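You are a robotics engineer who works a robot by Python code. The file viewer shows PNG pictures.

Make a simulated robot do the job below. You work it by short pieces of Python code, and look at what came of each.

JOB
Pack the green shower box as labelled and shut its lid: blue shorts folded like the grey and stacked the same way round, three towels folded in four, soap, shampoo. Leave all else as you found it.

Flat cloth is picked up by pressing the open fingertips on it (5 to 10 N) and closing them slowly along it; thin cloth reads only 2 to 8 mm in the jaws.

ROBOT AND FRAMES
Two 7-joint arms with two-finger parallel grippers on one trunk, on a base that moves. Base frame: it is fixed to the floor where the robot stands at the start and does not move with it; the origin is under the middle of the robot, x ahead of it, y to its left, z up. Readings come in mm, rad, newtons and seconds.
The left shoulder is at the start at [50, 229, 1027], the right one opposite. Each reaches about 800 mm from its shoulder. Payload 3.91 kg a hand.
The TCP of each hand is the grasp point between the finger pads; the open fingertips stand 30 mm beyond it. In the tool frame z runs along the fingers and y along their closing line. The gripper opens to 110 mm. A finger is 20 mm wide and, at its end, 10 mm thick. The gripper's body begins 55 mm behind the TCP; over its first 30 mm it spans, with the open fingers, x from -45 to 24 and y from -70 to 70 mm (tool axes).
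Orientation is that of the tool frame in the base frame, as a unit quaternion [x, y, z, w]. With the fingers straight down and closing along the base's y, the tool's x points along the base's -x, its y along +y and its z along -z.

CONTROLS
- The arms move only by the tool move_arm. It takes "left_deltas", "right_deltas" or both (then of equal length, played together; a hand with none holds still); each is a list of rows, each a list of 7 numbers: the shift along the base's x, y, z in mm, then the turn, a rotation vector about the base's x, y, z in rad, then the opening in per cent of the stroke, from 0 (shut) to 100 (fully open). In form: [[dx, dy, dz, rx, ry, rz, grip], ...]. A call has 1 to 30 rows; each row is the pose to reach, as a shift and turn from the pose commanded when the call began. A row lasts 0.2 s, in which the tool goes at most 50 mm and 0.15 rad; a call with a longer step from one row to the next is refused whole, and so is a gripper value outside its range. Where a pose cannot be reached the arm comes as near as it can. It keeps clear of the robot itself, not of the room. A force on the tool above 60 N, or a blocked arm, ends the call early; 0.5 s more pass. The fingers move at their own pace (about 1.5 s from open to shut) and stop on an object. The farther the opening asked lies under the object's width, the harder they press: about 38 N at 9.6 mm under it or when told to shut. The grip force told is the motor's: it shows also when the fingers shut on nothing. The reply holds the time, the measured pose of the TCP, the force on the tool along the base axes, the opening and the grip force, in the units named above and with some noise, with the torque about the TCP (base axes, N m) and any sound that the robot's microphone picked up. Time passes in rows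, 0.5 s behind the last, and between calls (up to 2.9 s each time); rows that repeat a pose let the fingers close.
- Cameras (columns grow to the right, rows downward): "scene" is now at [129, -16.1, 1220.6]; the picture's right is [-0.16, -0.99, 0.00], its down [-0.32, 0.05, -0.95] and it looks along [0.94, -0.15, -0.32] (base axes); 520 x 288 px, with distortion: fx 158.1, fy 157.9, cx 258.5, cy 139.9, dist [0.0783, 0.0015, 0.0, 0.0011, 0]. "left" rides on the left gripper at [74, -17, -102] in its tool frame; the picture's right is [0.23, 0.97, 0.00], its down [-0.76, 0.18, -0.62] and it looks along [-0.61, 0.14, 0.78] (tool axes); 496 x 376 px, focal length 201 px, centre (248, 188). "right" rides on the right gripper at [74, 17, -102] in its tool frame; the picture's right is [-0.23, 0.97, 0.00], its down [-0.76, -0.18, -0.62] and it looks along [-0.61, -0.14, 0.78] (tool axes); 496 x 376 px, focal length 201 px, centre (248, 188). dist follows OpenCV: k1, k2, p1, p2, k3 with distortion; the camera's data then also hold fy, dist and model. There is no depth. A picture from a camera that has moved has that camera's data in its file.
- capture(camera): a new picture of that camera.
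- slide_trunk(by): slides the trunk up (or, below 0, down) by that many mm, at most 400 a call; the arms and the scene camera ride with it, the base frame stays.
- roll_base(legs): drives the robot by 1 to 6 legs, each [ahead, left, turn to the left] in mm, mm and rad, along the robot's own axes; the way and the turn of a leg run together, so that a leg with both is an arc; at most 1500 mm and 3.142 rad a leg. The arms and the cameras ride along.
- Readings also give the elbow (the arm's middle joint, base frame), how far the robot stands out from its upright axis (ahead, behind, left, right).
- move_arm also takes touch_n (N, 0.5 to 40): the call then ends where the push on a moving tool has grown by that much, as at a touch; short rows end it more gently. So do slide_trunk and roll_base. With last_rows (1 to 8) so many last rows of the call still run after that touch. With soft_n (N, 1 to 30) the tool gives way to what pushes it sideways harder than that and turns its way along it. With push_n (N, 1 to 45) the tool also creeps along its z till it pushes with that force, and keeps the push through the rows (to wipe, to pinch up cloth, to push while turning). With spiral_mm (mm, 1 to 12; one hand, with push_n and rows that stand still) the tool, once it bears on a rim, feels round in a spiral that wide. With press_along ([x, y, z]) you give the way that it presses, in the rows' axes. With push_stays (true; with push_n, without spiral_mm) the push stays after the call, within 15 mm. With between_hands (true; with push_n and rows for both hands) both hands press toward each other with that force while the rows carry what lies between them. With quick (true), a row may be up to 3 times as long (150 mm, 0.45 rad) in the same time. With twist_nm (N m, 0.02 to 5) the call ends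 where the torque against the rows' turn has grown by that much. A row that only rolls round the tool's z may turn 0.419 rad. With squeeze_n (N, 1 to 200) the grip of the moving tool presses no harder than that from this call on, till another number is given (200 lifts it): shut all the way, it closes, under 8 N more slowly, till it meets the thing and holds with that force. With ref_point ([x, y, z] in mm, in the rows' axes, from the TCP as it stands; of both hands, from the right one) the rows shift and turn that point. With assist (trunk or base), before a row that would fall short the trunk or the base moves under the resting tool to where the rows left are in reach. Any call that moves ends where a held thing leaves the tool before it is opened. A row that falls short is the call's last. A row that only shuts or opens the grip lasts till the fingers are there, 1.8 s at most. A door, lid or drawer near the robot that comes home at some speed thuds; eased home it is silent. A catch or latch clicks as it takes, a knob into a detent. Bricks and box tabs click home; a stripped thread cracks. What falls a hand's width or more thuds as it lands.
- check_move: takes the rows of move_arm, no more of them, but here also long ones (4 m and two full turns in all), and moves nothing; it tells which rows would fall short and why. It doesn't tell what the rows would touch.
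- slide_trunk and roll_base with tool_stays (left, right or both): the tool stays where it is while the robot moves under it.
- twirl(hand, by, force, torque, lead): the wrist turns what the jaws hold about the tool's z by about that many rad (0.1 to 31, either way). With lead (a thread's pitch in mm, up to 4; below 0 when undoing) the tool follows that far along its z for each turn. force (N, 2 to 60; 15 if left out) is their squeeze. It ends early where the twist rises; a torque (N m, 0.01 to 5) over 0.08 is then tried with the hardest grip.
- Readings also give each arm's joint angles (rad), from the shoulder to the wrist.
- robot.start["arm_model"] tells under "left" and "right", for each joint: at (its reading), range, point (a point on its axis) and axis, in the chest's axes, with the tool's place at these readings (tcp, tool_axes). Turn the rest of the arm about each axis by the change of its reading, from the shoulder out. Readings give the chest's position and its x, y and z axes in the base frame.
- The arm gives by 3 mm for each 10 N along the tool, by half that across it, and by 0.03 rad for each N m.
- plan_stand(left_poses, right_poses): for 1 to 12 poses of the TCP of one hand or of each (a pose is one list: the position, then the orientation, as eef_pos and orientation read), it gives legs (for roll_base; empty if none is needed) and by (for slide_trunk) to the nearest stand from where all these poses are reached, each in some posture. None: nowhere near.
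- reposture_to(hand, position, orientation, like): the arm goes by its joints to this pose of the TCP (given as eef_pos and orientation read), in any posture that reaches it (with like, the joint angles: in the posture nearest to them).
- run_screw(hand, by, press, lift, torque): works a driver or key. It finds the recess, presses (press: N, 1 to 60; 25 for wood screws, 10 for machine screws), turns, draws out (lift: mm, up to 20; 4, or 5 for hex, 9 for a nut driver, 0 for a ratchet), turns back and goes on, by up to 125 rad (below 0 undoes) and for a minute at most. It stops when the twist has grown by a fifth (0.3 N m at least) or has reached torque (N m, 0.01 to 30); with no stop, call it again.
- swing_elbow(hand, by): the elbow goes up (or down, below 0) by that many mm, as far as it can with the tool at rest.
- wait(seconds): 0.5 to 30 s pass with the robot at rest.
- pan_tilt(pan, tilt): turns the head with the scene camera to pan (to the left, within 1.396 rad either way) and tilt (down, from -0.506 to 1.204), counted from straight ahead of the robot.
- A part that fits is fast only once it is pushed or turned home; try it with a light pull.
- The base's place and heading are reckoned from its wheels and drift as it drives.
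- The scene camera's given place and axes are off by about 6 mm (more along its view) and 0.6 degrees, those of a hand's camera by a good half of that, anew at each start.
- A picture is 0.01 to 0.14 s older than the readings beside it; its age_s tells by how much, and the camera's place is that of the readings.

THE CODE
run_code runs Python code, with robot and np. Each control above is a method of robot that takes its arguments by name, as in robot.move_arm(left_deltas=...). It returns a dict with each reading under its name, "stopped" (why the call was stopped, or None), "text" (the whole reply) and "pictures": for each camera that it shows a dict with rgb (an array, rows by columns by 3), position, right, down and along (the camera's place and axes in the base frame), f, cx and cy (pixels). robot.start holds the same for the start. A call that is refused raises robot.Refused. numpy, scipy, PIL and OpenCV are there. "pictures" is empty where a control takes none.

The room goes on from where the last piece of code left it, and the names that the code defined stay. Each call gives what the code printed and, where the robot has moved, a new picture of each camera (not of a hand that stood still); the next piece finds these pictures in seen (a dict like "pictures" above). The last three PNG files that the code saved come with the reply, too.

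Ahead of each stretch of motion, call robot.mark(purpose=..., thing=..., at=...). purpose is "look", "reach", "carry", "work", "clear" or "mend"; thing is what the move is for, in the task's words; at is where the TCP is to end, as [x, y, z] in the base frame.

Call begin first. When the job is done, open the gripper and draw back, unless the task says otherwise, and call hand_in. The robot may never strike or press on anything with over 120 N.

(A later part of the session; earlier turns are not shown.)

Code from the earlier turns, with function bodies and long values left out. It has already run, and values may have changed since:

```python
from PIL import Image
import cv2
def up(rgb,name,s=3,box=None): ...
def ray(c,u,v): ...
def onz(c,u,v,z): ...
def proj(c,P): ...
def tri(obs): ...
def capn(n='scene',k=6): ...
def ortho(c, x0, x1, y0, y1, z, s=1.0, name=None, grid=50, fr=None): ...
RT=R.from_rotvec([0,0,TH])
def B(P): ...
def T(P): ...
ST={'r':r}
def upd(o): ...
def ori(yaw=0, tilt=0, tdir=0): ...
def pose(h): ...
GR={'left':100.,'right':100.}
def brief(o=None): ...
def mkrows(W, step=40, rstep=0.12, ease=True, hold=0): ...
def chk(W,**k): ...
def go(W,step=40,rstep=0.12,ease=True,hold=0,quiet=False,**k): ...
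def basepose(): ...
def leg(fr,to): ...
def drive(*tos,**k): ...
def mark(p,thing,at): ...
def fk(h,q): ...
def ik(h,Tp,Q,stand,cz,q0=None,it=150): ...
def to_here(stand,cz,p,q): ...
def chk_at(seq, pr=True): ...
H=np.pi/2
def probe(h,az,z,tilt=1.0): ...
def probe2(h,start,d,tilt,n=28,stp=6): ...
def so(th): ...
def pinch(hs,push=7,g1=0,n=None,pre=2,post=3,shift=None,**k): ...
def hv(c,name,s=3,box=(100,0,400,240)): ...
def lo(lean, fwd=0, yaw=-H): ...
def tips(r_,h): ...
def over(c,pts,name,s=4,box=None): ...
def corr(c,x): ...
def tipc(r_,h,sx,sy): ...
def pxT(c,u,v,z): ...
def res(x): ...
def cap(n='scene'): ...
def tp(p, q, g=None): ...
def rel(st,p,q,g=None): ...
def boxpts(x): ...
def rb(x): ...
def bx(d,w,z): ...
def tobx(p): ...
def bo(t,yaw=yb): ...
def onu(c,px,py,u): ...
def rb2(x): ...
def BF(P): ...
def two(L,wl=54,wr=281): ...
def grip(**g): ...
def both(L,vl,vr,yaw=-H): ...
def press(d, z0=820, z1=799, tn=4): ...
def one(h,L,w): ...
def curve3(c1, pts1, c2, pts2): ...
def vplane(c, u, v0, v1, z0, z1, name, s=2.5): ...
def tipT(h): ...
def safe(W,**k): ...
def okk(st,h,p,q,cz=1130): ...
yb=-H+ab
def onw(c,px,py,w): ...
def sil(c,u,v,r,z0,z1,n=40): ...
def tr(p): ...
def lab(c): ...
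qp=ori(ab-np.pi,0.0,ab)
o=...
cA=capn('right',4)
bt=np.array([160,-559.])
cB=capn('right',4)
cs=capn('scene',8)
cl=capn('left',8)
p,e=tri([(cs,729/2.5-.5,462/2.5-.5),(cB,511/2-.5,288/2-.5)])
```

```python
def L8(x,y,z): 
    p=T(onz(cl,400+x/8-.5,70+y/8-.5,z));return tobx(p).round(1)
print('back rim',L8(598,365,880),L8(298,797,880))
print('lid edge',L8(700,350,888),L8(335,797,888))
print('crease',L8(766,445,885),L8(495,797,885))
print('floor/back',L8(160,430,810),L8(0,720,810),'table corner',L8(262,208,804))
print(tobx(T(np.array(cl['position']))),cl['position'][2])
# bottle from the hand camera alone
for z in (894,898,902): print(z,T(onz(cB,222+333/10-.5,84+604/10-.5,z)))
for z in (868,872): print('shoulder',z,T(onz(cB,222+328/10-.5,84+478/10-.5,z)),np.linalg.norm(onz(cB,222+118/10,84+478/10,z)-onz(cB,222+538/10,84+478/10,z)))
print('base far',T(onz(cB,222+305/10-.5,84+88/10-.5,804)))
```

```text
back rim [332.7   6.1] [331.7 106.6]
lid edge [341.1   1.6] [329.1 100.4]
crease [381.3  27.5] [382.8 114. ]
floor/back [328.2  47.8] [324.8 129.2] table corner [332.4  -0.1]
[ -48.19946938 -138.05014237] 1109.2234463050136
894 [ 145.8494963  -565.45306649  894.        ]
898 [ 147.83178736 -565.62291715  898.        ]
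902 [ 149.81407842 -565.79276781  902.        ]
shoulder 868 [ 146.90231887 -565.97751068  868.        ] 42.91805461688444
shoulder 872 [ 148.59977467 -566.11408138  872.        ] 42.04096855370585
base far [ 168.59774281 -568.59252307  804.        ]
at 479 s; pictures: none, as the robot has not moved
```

```python
bt=np.array([147.3,-565.8])
safe({'right':[tp((*bt,905),qp,62),tp((*bt,838),qp,58)]},step=25,touch_n=5,quiet=True)
o=upd(robot.move_arm(right_deltas=[[0,0,0,0,0,0,0]]*2,squeeze_n=18));GR['right']=0;brief(o)
c0=cap('right')
mark('carry','shampoo',tp(bx(28,538,844),qp)[0])
o=upd(robot.move_arm(right_deltas=[[0,0,z,0,0,0,0] for z in (3,9,16,20,20,20)]));brief(o)
c1=cap('right')
Image.fromarray(np.hstack([c['rgb'][80:250,170:330] for c in (c0,c1)])).resize((1280,680),Image.LANCZOS).save('r.png')
```

```text
5 rows: every row is in reach
t=485.6 stopped=None
 left T[ 235.2 -168.1 1014.5] z-axis[ 0.2  -0.05 -0.98] yaw -1.81 F[-0.1, 0.1, 0.1] gap 50.6 gf 0.1 elbowT[  66.  107. 1156.] j[ 1.73  1.12 -1.49  2.24  1.61 -1.58 -0.65]
 right T[ 148.1 -566.   867.7] z-axis[ 0.  0. -1.] yaw -3.08 F[-0.1, -0.2, -0.2] gap 40.3 gf 17.6 elbowT[  71. -856. 1080.] j[ 1.33  0.92 -1.6   2.33 -1.83  1.51  1.31]
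 base T[-156.5 -383.6] -0.045 chest z 1130 
 left_mean force: [-0.1, 0.17, 0.07] | right_mean force: [-0.14, -0.19, -0.31] | right joints allow a turn about the tool's z of: [1.745, -4.363] | stops so far: 1
t=486.9 stopped=None
 left T[ 235.2 -168.2 1014.5] z-axis[ 0.2  -0.05 -0.98] yaw -1.81 F[-0.1, 0.3, 0.1] gap 50.6 gf 0.0 elbowT[  66.  107. 1156.] j[ 1.73  1.12 -1.49  2.24  1.61 -1.58 -0.65]
 right T[ 147.7 -566.4  888.2] z-axis[ 0.  0. -1.] yaw -3.08 F[0.0, -0.3, -1.7] gap 40.0 gf 17.2 elbowT[  71. -857. 1088.] j[ 1.36  0.92 -1.56  2.35 -1.77  1.55  1.32]
 base T[-156.5 -383.6] -0.045 chest z 1130 
 left_mean force: [-0.1, 0.16, 0.06] | right_mean force: [-0.17, -0.28, -1.59] | right joints allow a turn about the tool's z of: [1.745, -4.363] | stops so far: 1
at 487 s; pictures: scene, right, r.png
```

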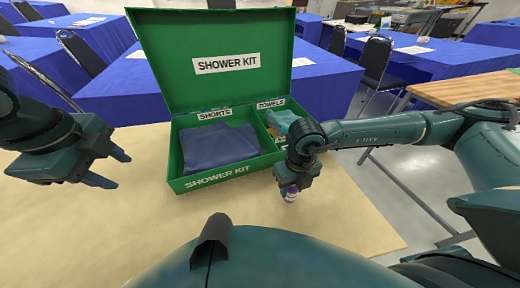

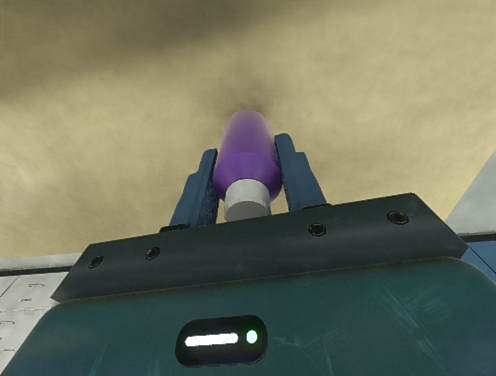

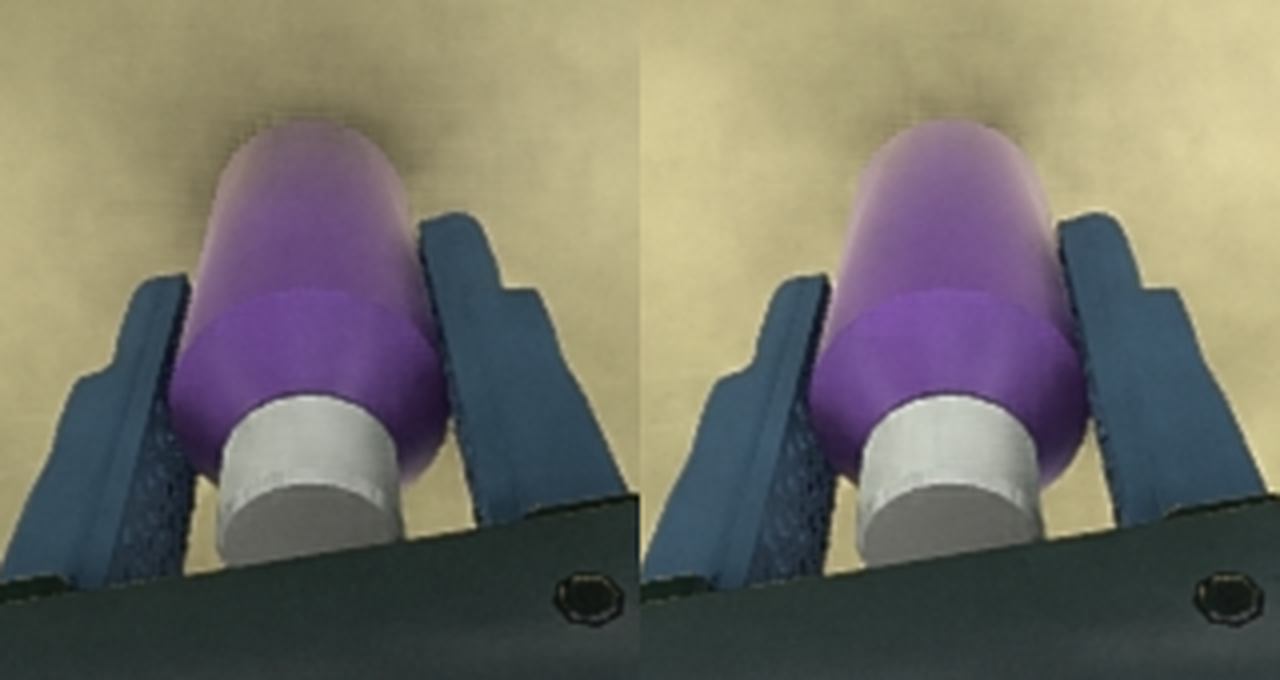

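```python
W={'right':[tp((165,-585,935),qp),tp((260,-690,950),qp),tp(bx(28,537,940),qp)]}
o=safe(W,step=25)
cr=capn('right',3);ortho(cr,-60,140,-640,-360,880,3,'ro.png',25,BF)
if o and not o['stopped']:
    o=go({'right':[tp(bx(28,537,856),qp)]},step=12,touch_n=4,quiet=True);print(o['stopped'],tipT('right'),o['right_contact_force'])
    if not o['stopped']:
        o=go({'right':[tp(bx(28,537,836),qp)]},step=3,ease=False,touch_n=3,quiet=True);print(o['stopped'],tipT('right'),o['right_contact_force'])
up(cap('right')['rgb'],'r.png',2)
```

```text
14 rows: every row is in reach
t=490.2 stopped=None
 left T[ 235.2 -168.2 1014.5] z-axis[ 0.2  -0.05 -0.98] yaw -1.81 F[-0.1, 0.2, 0.1] gap 50.6 gf 0.0 elbowT[  66.  108. 1155.] j[ 1.74  1.12 -1.48  2.23  1.61 -1.59 -0.65]
 right T[ 334.1 -755.4  969.6] z-axis[ 0.  0. -1.] yaw -3.08 F[-0.2, 0.1, -1.5] gap 40.0 gf 17.2 elbowT[  58. -870. 1124.] j[ 1.53  0.99 -1.41  1.5  -1.6   1.69  0.4 ]
 base T[-156.5 -383.6] -0.045 chest z 1128 
 right joints allow a turn about the tool's z of: [2.618, -3.316] | stops so far: 1
None [ 335.00870208 -756.69452682  856.20005996] [-0.2, -0.5, -1.5]
stopped in row 6 (right hand): the force on the tool changed by as much as was asked; the commanded pose now lies on the row's line, as far along as the tool got [ 334.79109536 -755.48761914  844.00030029] [-0.2, -0.6, 0.3]
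at 496 s; pictures: scene, right, ro.png, r.png
```

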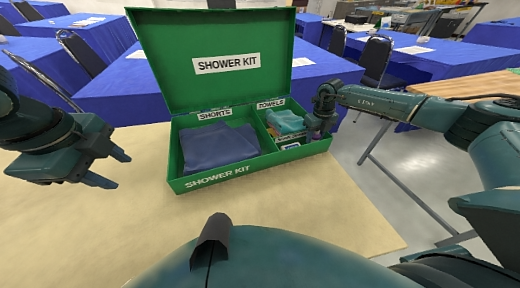

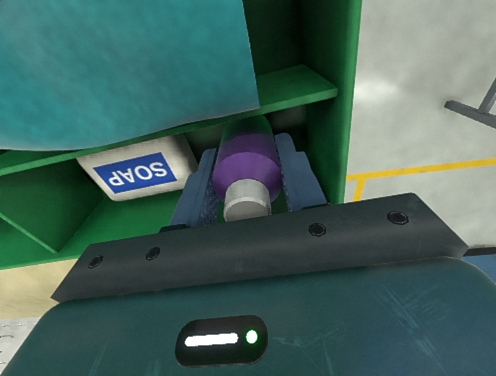

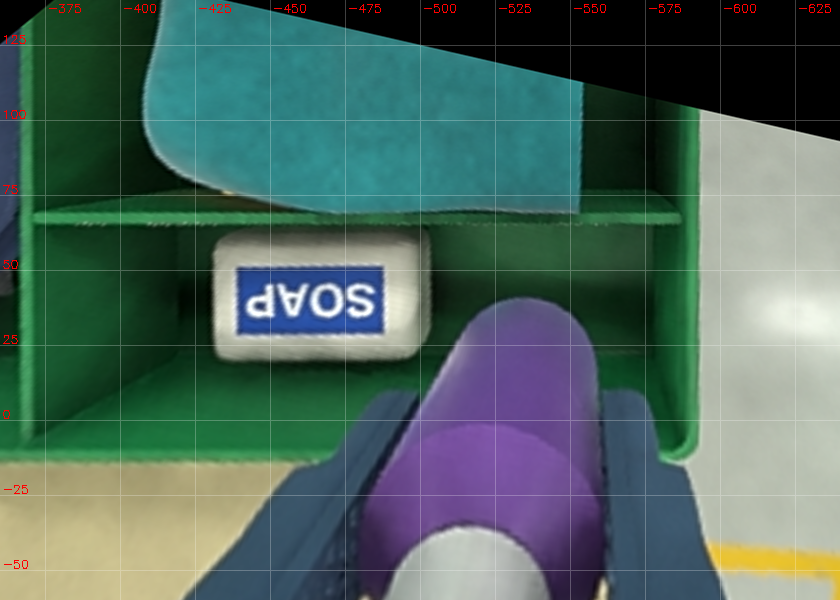

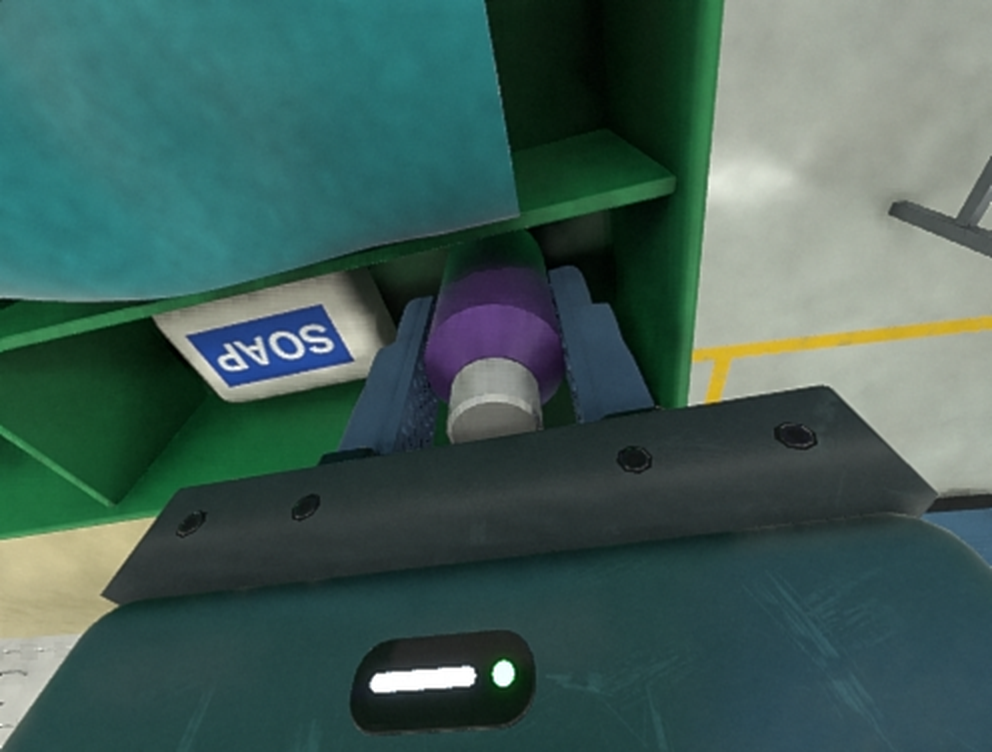

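```python
mark('clear','shampoo',[130,-760,1030])
o=upd(robot.move_arm(right_deltas=[[0,0,0,0,0,0,50]],squeeze_n=200));GR['right']=50
safe({'right':[tp(bx(28,536.5,945),qp,50)]},step=30,quiet=True)
cA=capn('right',4)
safe({'right':[tp((230,-770,985),ori(-2.7,0.05,0),50),tp((125,-780,1000),ori(-2.2,0.1,0),50)]},step=35)
cs=capn('scene',12);up(cs['rgb'],'s.png',4,(110,0,350,215));up(cA['rgb'],'a.png',2);up(capn('right')['rgb'],'r.png',2)
```

```text
5 rows: every row is in reach
9 rows: every row is in reach
t=499.8 stopped=None
 left T[ 235.1 -168.1 1014.4] z-axis[ 0.2  -0.05 -0.98] yaw -1.81 F[-0.1, 0.1, 0.1] gap 50.6 gf 0.0 elbowT[  66.  107. 1156.] j[ 1.74  1.12 -1.49  2.24  1.61 -1.58 -0.65]
 right T[ 122.  -779.  1029.5] z-axis[ 0.11 -0.   -0.99] yaw -2.20 F[-0.1, 0.1, -0.5] gap 55.0 gf 0.1 elbowT[-150. -922. 1136.] j[ 1.58  1.69 -1.23  2.29 -1.4   1.74 -0.37]
 base T[-156.5 -383.6] -0.045 chest z 1129 
 right joints allow a turn about the tool's z of: [3.316, -2.618] | stops so far: 1
at 500 s; pictures: scene, right, s.png, a.png, r.png
```

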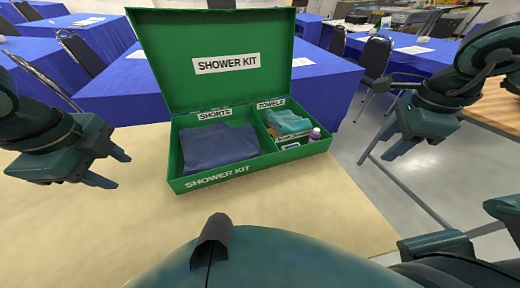

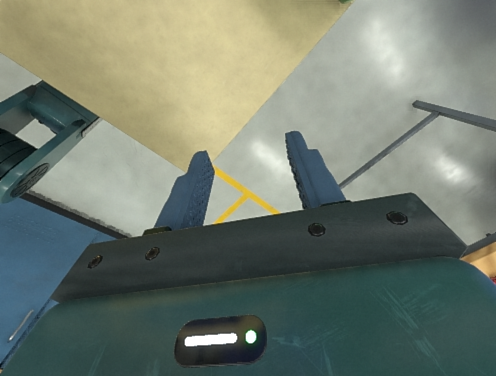

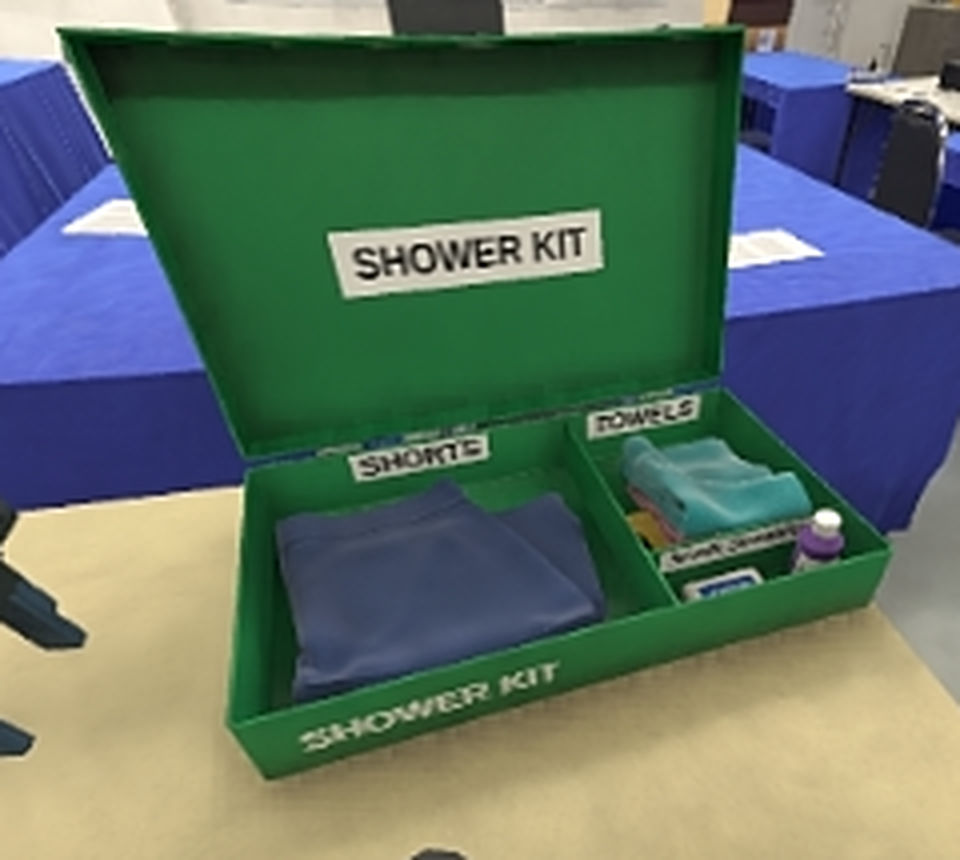

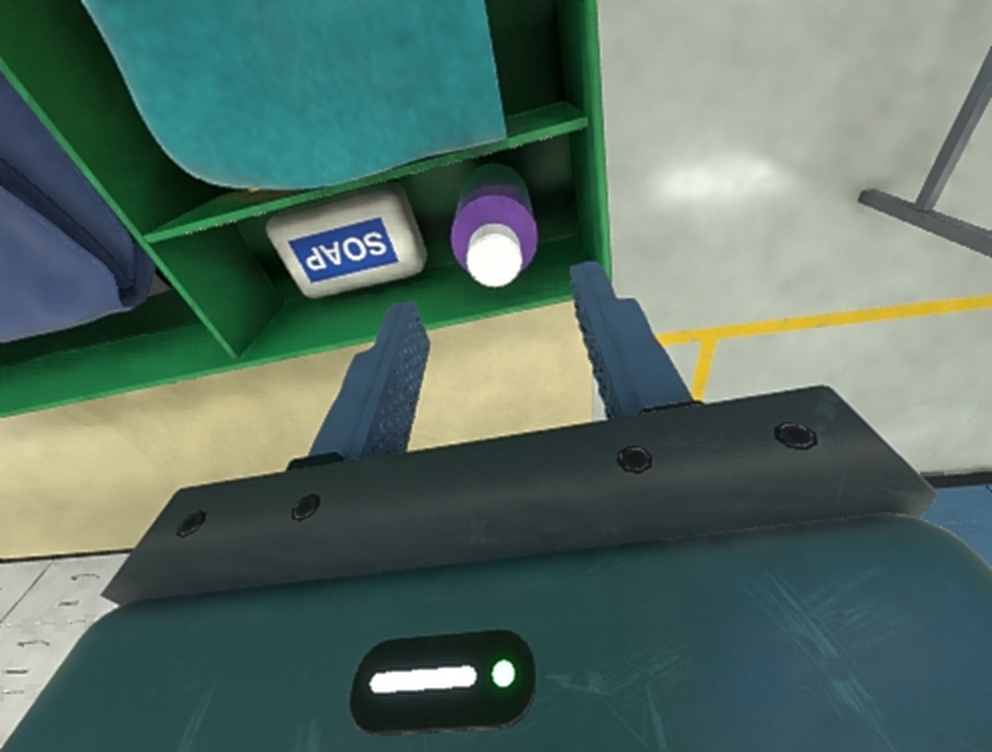

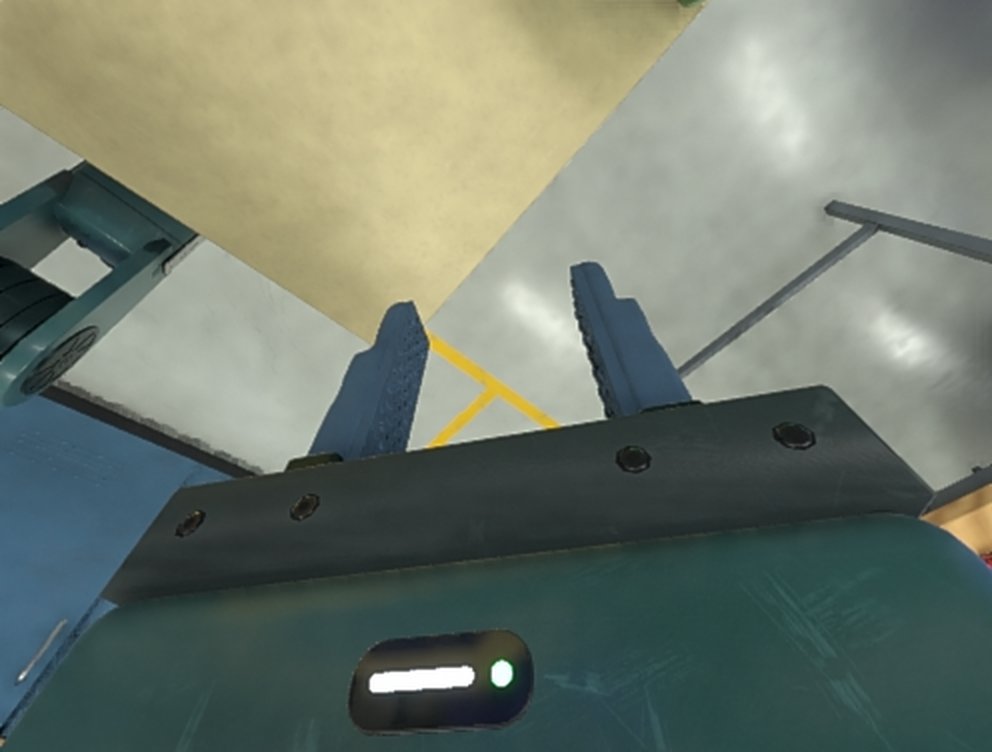

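```python
cl=capn('left',8)
ortho(cl,-60,420,-260,40,880,2.2,'lo.png',50,BF)
HG=[338.,881.];RL=351.
def lidpose(phi,al,g,s0,w,dl=0):
    # lower pad passes through the flange's inner free edge, s0 from its tip
    phi,al=np.radians([phi,al]);el=np.array([-np.cos(phi),np.sin(phi)]);f=np.array([np.cos(al),np.sin(al)]);yu=np.array([-np.sin(al),np.cos(al)])
    p=np.array(HG)+(RL-3+dl)*el+(s0-30)*f+g/2*yu
    return (bx(p[0],w,p[1]),bo(H+al,yb),min(100,g/1.1))
seq=[(98.8,-8.8,3,33),(85,5,3,33),(70,20,3,33),(55,20,50,30),(40,10,60,28),(25,-10,70,24),(10,-35,90,18),(3,-45,100,12)]
for w in (45,80):
  for cz in (1129,1200,1260):
    print(w,cz,chk_at([(basepose(),cz,{'left':lidpose(*s,w)[:2]}) for s in seq],pr=False)[:230])
```

```text
45 1129 every row is in reach
45 1200 every row is in reach
45 1260 every row is in reach
80 1129 every row is in reach
80 1200 every row is in reach
80 1260 every row is in reach
at 500 s; pictures: scene, lo.png
```

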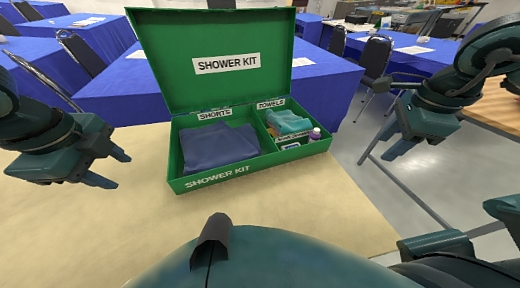

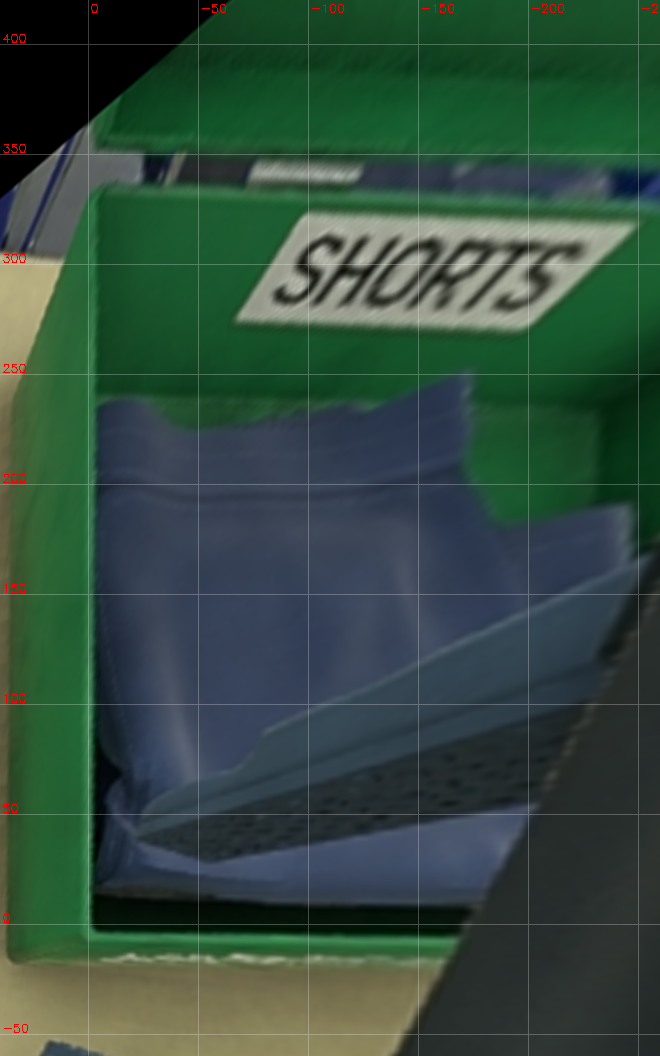

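```python
HG=[341.,881.];RL=349.;wl=80
pre=lidpose(98.8,-8.8,50,-45,wl,dl=-23.5)
W={'left':[tp(bx(110,25,1105),bo(0.8,yb),45),pre]}
mark('reach','lid',lidpose(98.8,-8.8,3,33,wl)[0])
safe(W,step=40)
cl=capn('left',6);up(cl['rgb'],'l.png',2);cs=capn('scene',8);up(cs['rgb'],'s.png',4,(60,0,330,200))
print(tobx(tipT('left')),tipT('left')[2])
```

```text
14 rows: every row is in reach
t=503.1 stopped=None
 left T[ 598.1 -281.6 1235.7] z-axis[ 0.99  0.06 -0.16] yaw -1.50 F[0.3, 0.7, -1.1] gap 50.6 gf 0.1 elbowT[ 198.  -90. 1205.] j[ 1.82  0.32 -1.56  1.09  0.51 -0.96 -0.36]
 right T[ 122.3 -779.3 1029.2] z-axis[ 0.11 -0.   -0.99] yaw -2.21 F[-0.1, -0.2, -0.3] gap 55.0 gf 0.1 elbowT[-149. -922. 1136.] j[ 1.58  1.69 -1.23  2.29 -1.4   1.74 -0.37]
 base T[-156.5 -383.6] -0.045 chest z 1130 
 left joints allow a turn about the tool's z of: [3.142, -4.538] | stops so far: 1
[349.83385931  79.57017233] 1230.940673796631
at 503 s; pictures: scene, left, l.png, s.png
```

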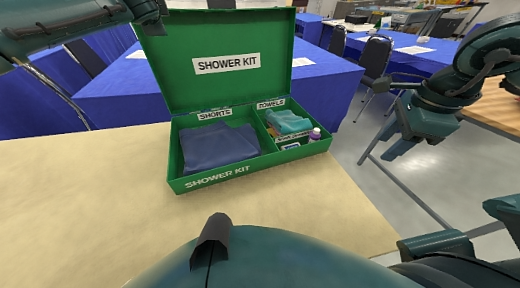

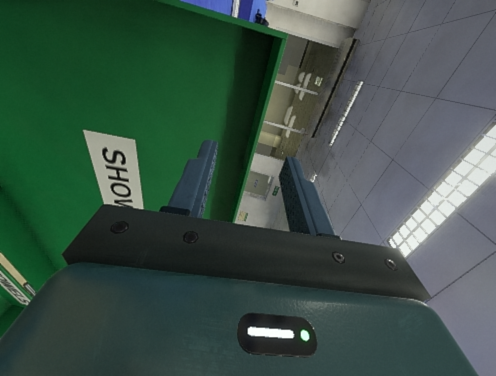

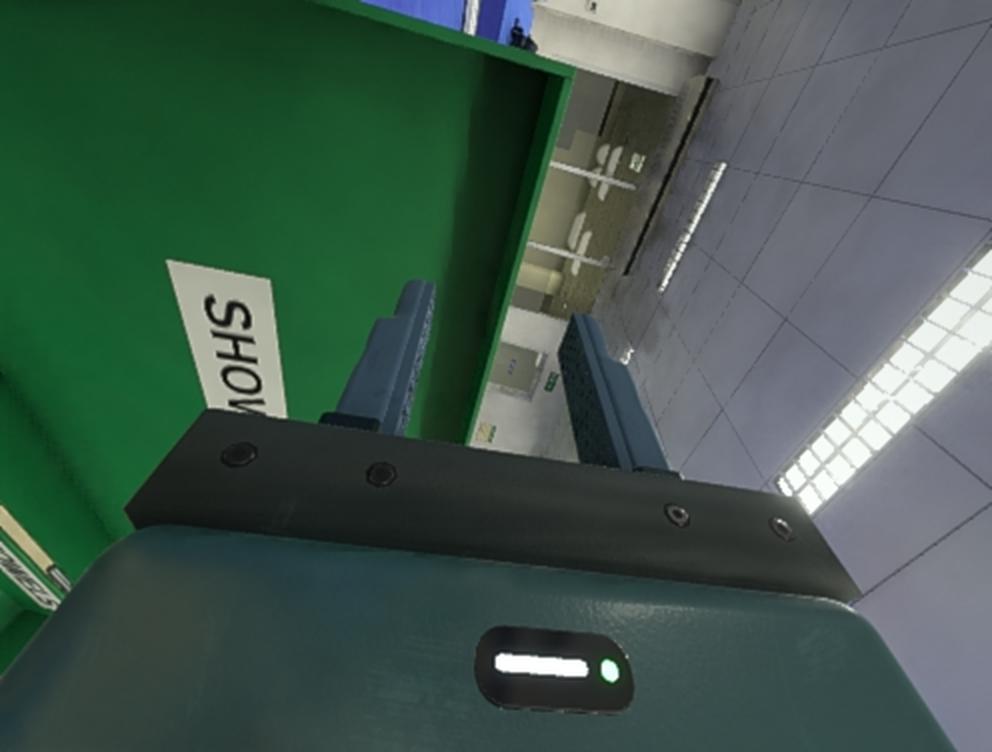

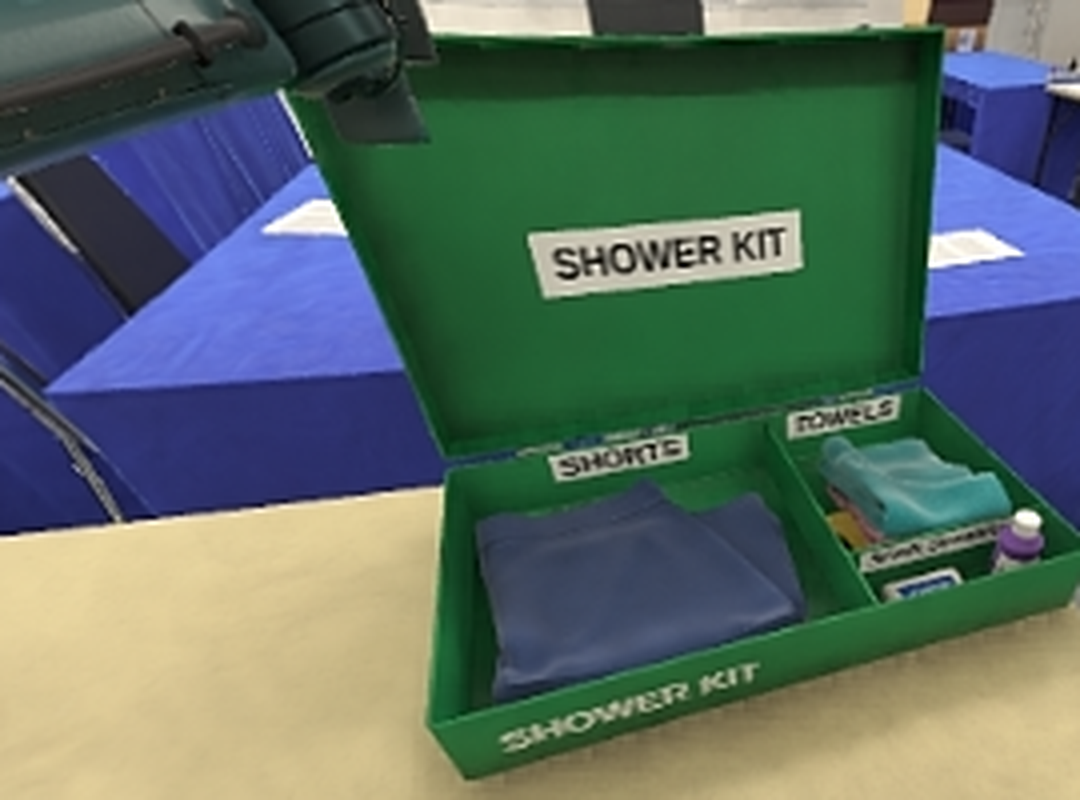

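```python
def show(nm,p,e): 
    q=T(p);dw=tobx(q);x=dw[0]-HG[0];z=q[2]-HG[1];print(nm,dw.round(1),q[2],e,'l,n at 98.8:',round(x*.153+z*.988,1),round(x*.988-z*.153,1))
show('corner',*tri([(cs,110+57/4-.5,27/4-.5),(cl,575/2-.5,68/2-.5)]))
show('lab TL',*tri([(cs,60+529/4-.5,233/4-.5),(cl,270/2-.5,280/2-.5)]))
show('lab BL',*tri([(cs,60+543/4-.5,297/4-.5),(cl,166/2-.5,260/2-.5)]))
print('cam',tobx(T(np.array(cl['position']))),cl['position'][2])
def ond(c,px,py,n,phi=98.8):
    o=T(np.array(c['position']));r=T(np.array(c['position'])+ray(c,px,py)*100)
    f=lambda q:(tobx(q)[0]-HG[0])*np.sin(np.radians(phi))+(q[2]-HG[1])*np.cos(np.radians(phi))
    q=o+(r-o)*(n-f(o))/(f(r)-f(o));x=tobx(q)[0]-HG[0];z=q[2]-HG[1]
    return np.round([tobx(q)[1],-x*np.cos(np.radians(phi))+z*np.sin(np.radians(phi))],1)
up(cl['rgb'],'l.png',6,(200,0,340,160))
for px in [(575,68),(520,262),(470,445)]: print('outer edge w,l',ond(cl,px[0]/2-.5,px[1]/2-.5,0))
```

```text
corner [414.6   2.7] 1229.2 [3.3, 3.3] l,n at 98.8: 355.3 19.4
lab TL [441.9 149.8] 1075.4 [1.0, 1.0] l,n at 98.8: 207.5 69.9
lab BL [426.7 146.6] 1017.9 [1.6, 1.6] l,n at 98.8: 148.4 63.8
cam [218.04366029   5.78056607] 1234.400895017284
outer edge w,l [  1.9 355.7]
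outer edge w,l [ 73.6 355.3]
outer edge w,l [199.1 355.9]
at 503 s; pictures: l.png
```

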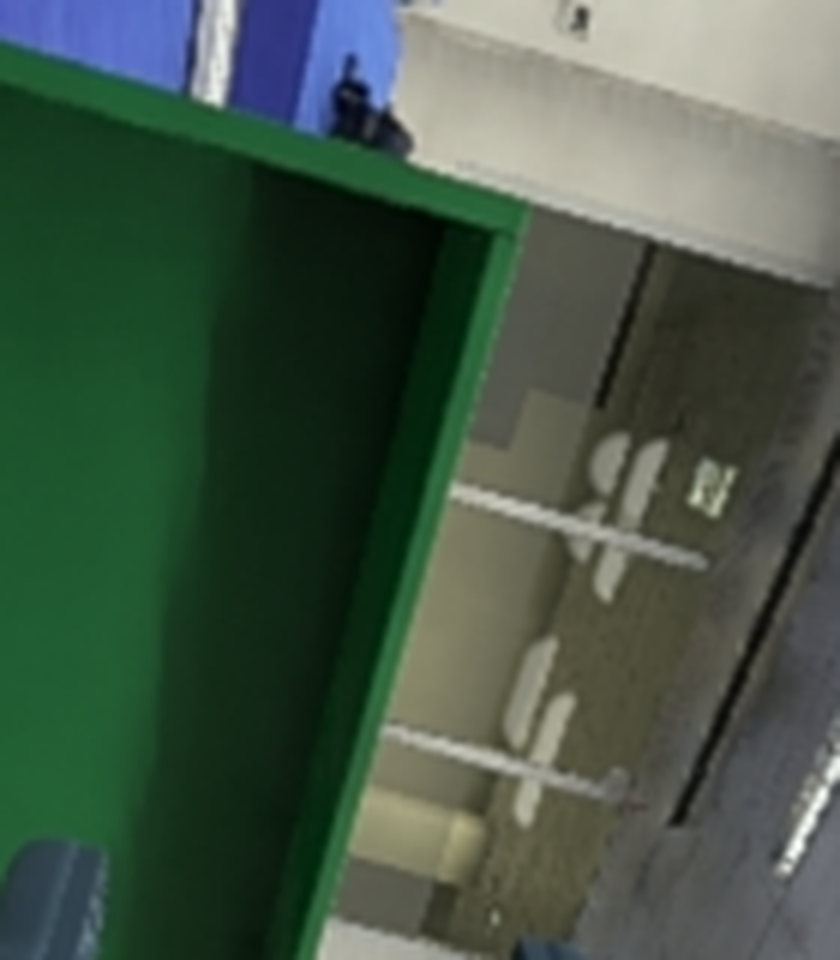

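```python
RL=355.
clA=cl
for s0 in (45,55,65): print(s0,chk_at([(basepose(),ST['r']['chest position'][2],{'left':lidpose(98.8,-8.8,36,s0,wl,dl=-16.5)[:2]})],pr=False)[:150])
o=go({'left':[lidpose(98.8,-8.8,36,10,wl,dl=-16.5)]},step=15,touch_n=3,quiet=True);print(o['stopped'],tobx(tipT('left')),tipT('left')[2],o['left_contact_force'])
cl=capn('left',6);up(cl['rgb'],'l.png',2)
```

```text
45 left hand would fall short: row 1 (row 1: the arm is stretched; short by 13.0 mm and 0.0 rad; the last pose is in reach with the trunk moved by 100.0 
55 left hand would fall short: row 1 (row 1: the arm is stretched; short by 23.0 mm and 0.0 rad; no clear posture reaches the last pose from here; it doe
65 left hand would fall short: row 1 (row 1: the arm is stretched; short by 34.0 mm and 0.0 rad; no clear posture reaches the last pose from here; it doe
None [404.68243238  80.85985658] 1228.889825631927 [0.6, 0.6, -1.0]
at 506 s; pictures: scene, left, l.png
```

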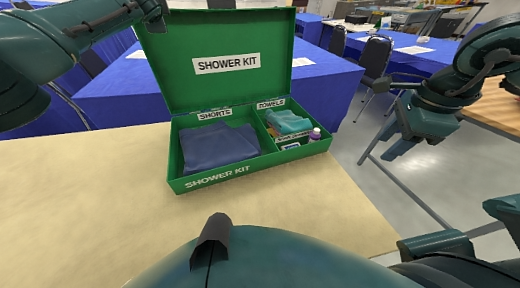

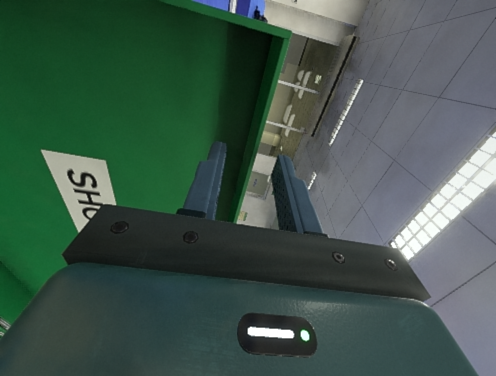

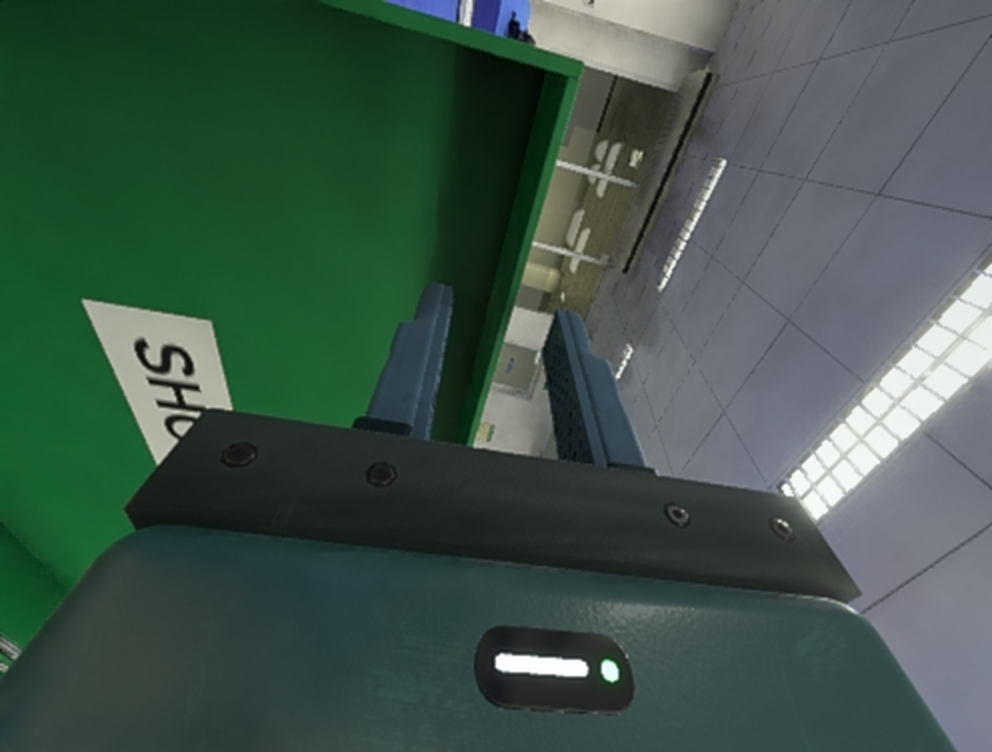

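```python
def corner(c,x,y,win=4):
    g=cv2.cvtColor(c['rgb'],cv2.COLOR_RGB2GRAY);p=np.array([[[x,y]]],np.float32)
    return cv2.cornerSubPix(g,p,(win,win),(-1,-1),(3,40,0.01))[0,0]
for nm,a,b in [('lab TL',(270,280),(212,321)),('lab BL',(166,260),(82,298))]:
    pa=corner(clA,a[0]/2-.5,a[1]/2-.5,3);pb=corner(cl,b[0]/2-.5,b[1]/2-.5,3);print(pa*2+1,pb*2+1)
    show(nm,*tri([(clA,*pa),(cl,*pb)]));show(nm+' raw',*tri([(clA,a[0]/2-.5,a[1]/2-.5),(cl,b[0]/2-.5,b[1]/2-.5)]))
for n in (0,10,20): print(n,ond(clA,575/2-.5,68/2-.5,n),ond(cl,585/2-.5,62/2-.5,n))
up(cl['rgb'],'l.png',8,(200,10,320,130))
print(chk_at([(basepose(),cz,{'left':lidpose(98.8,-8.8,36,s,w,dl=-16.5)[:2]}) for cz,s,w in [(1130,30,80),(1130,36,40),(1230,45,80),(1230,50,40),(1230,55,40)]],pr=False))
```

```text
[270.1379  279.78436] [210.9985  321.04575]
lab TL [434. 145.] 1082.3 [0.3, 0.3] l,n at 98.8: 213.1 61.1
lab TL raw [436.4 146.9] 1080.5 [0.4, 0.4] l,n at 98.8: 211.7 63.7
[165.95287 259.70078] [ 81.64155 299.57635]
lab BL [423.6 145.5] 1023.1 [0.5, 0.5] l,n at 98.8: 153.0 59.9
lab BL raw [426.7 147.5] 1019.6 [0.1, 0.1] l,n at 98.8: 150.1 63.5
0 [  1.9 355.7] [  2.4 355.8]
10 [  1.7 357.1] [  2.1 357.5]
20 [  1.4 358.5] [  1.9 359.1]
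every row is in reach
at 506 s; pictures: scene, l.png
```

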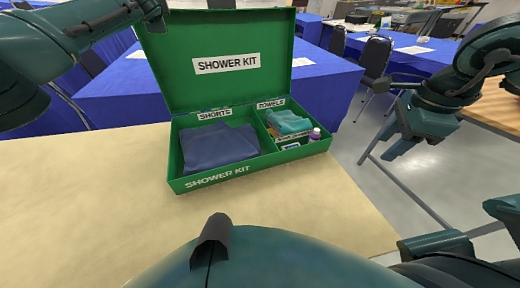

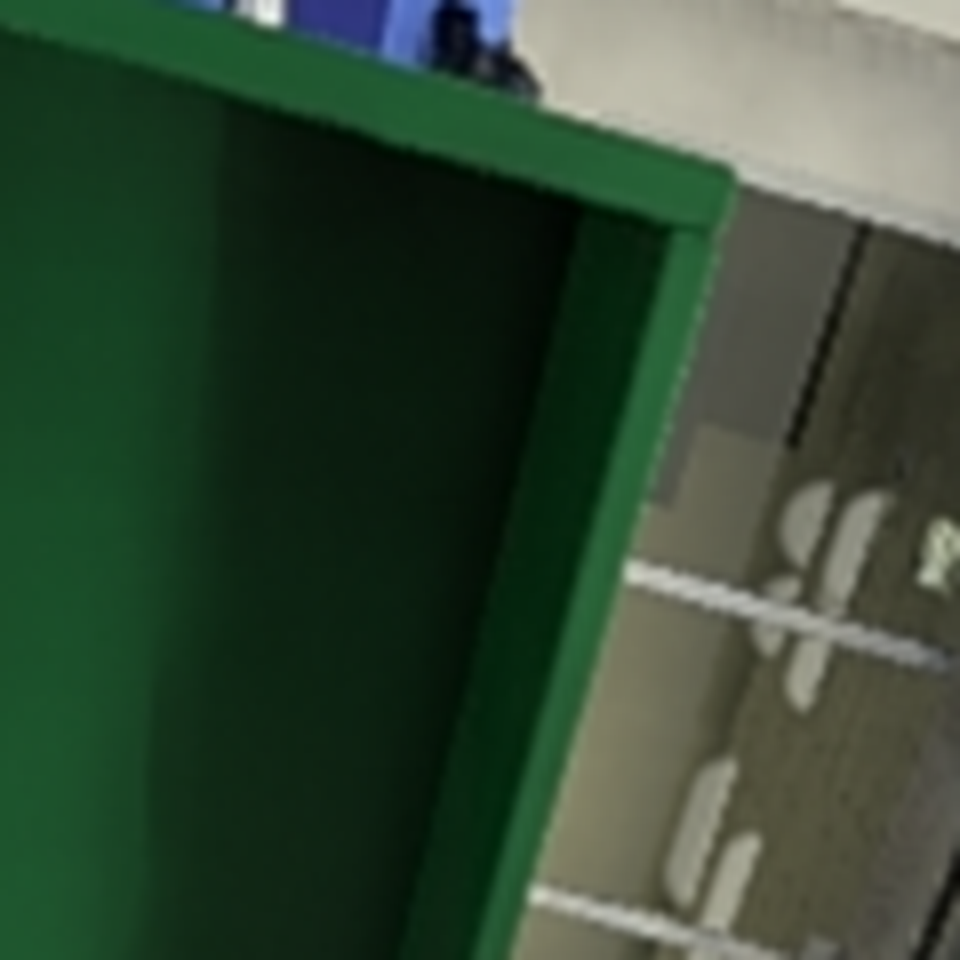

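```python
wl=50;RL=357.
W={'left':[lidpose(98.8,-9.5,30,34,wl,dl=-14)]}
safe(W,step=10,touch_n=3)
print(tobx(tipT('left')),tipT('left')[2])
clB=cl;cl=capn('left',6);up(cl['rgb'],'l.png',4,(150,20,350,240))
pa=corner(clA,270/2-.5,280/2-.5,3)
```

```text
5 rows: every row is in reach
t=508.1 stopped=None
 left T[ 675.6 -246.3 1231.2] z-axis[ 0.99  0.06 -0.16] yaw -1.51 F[0.1, 0.9, -1.0] gap 31.4 gf 0.1 elbowT[ 207. -176. 1195.] j[ 1.78  0.04 -1.48  0.34  0.71 -0.56 -0.75]
 right T[ 122.3 -779.3 1029.2] z-axis[ 0.11 -0.   -0.99] yaw -2.21 F[-0.2, -0.3, -0.3] gap 55.0 gf 0.1 elbowT[-149. -922. 1136.] j[ 1.58  1.69 -1.23  2.29 -1.4   1.74 -0.37]
 base T[-156.6 -383.6] -0.045 chest z 1130 
 left joints allow a turn about the tool's z of: [2.269, -4.014] | stops so far: 1
[429.35920455  49.2410057 ] 1226.4713563923835
at 508 s; pictures: scene, left, l.png
```

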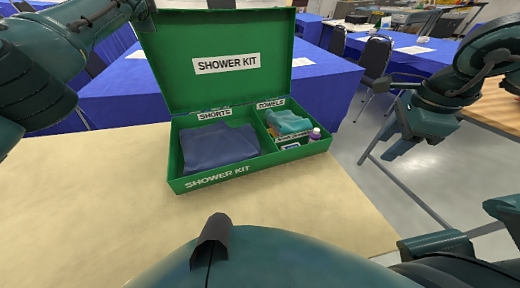

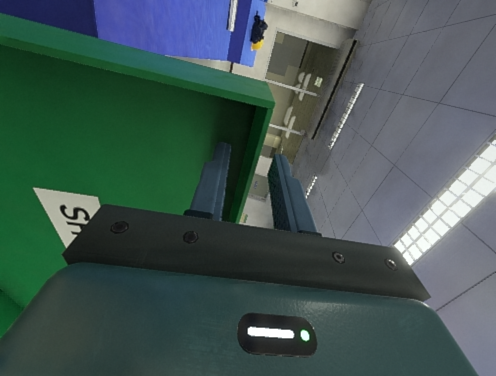

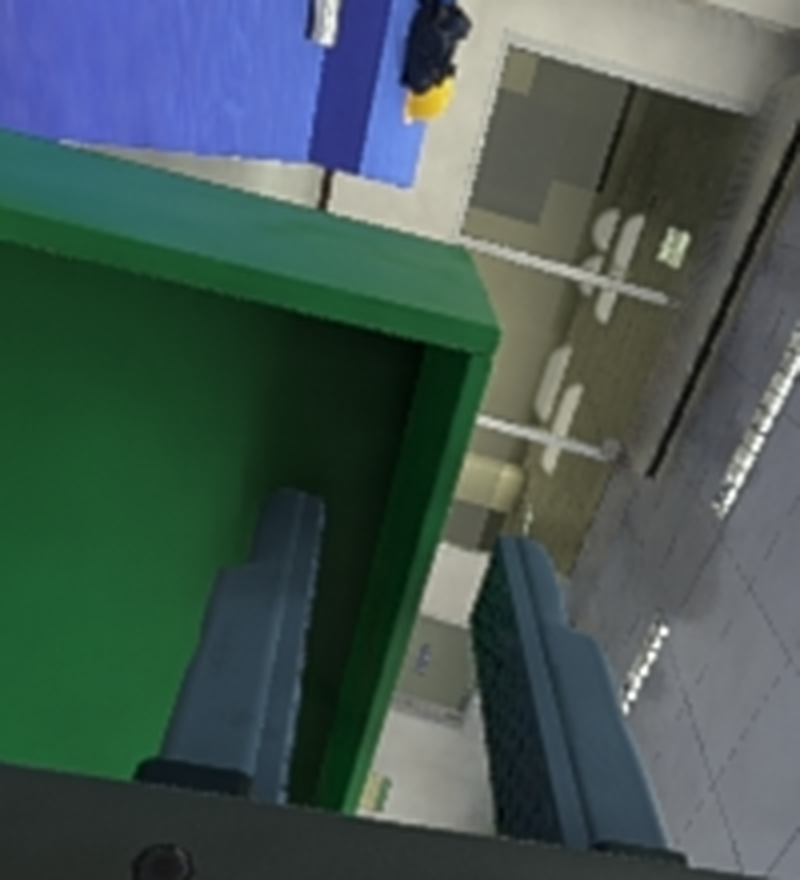

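```python
p,e=tri([(cl,150+500/4-.5,20+330/4-.5),(clB,200+737/8-.5,10+175/8-.5),(clA,575/2-.5,68/2-.5)]);show('corner',p,e)
wc=tobx(T(p))[1];dc=tobx(T(p))[0];zc=p[2]
dw,z=onw(cl,150+465/4-.5,20+247/4-.5,wc);print('back corner',dw,z,'depth',np.hypot(dw[0]-dc,z-zc),'angle',np.degrees(np.arctan2(z-zc,dw[0]-dc)))
dw2,z2=onw(cl,150+0/4-.5,20+203/4-.5,wc);print('down the edge',dw2,z2,'lean',np.degrees(np.arctan2(dc-dw2[0],zc-z2)))
print('phi',90+np.degrees(np.arctan2(dc-HG[0],zc-HG[1])),'R',np.hypot(dc-HG[0],zc-HG[1]))
```

```text
corner [413.3   1.9] 1232.3 [0.4, 0.6, 0.4] l,n at 98.8: 358.1 17.7
back corner [465.18982352   1.93497629] 1222.0966206774929 depth 52.895001639052836 angle -11.122000073201251
down the edge [404.36601461   1.93497629] 1167.063737854281 lean 7.787921153957617
phi 101.62765534839261 R 358.6604000992618
at 508 s; pictures: none, as the robot has not moved
```

```python
HG=[346.5,884.];RL=354.6
def lidpose(phi,al,g,s0,w,dl=0,grip=None):
    phi,al=np.radians([phi,al]);el=np.array([-np.cos(phi),np.sin(phi)]);f=np.array([np.cos(al),np.sin(al)]);yu=np.array([-np.sin(al),np.cos(al)])
    p=np.array(HG)+(RL-4+dl)*el+(s0-30)*f+g/2*yu
    return (bx(p[0],w,p[1]),bo(H+al,yb),min(100,g/1.1) if grip is None else grip)
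def lstate():
    p,q=pose('left');t=T(p);d=tobx(t)[0]-HG[0];z=t[2]-HG[1];a=(RT.inv()*q).apply([0,0,1])
    print('TCP r %.1f ang %.1f pitch %.1f w %.1f'%(np.hypot(d,z),np.degrees(np.arctan2(z,-d)),np.degrees(np.arcsin(a[2])),tobx(t)[1]),'F(T)',RT.inv().apply(ST['r']['left_contact_force']).round(1),'gap',ST['r']['left_finger_gap'],ST['r']['stopped'],[l for l in ST['r']['text'].split('\n') if 'sound' in l or 'heard' in l or 'click' in l or 'thud' in l])
lstate()
mark('work','lid',lidpose(72,18,4,17,wl)[0])
o=upd(robot.move_arm(left_deltas=[[0,0,0,0,0,0,0]]*2,squeeze_n=20));GR['left']=0;lstate()
o=go({'left':[lidpose(p,90-p,4,17,wl,grip=0) for p in (97,93,89,85)]},step=10,soft_n=4,quiet=True);lstate()
cs=capn('scene',4);up(cs['rgb'],'s.png',4,(80,0,350,215));up(cap('left')['rgb'],'l.png',2)
```

```text
TCP r 351.3 ang 98.7 pitch -9.1 w 49.2 F(T) [-0.1  0.9 -1. ] gap 31.4 None []
TCP r 352.4 ang 98.5 pitch -9.4 w 49.0 F(T) [1.6 0.6 2.2] gap 3.8 None []
TCP r 353.6 ang 83.0 pitch 5.5 w 48.0 F(T) [1.6 3.8 1. ] gap 3.8 None []
at 512 s; pictures: scene, left, s.png, l.png
```

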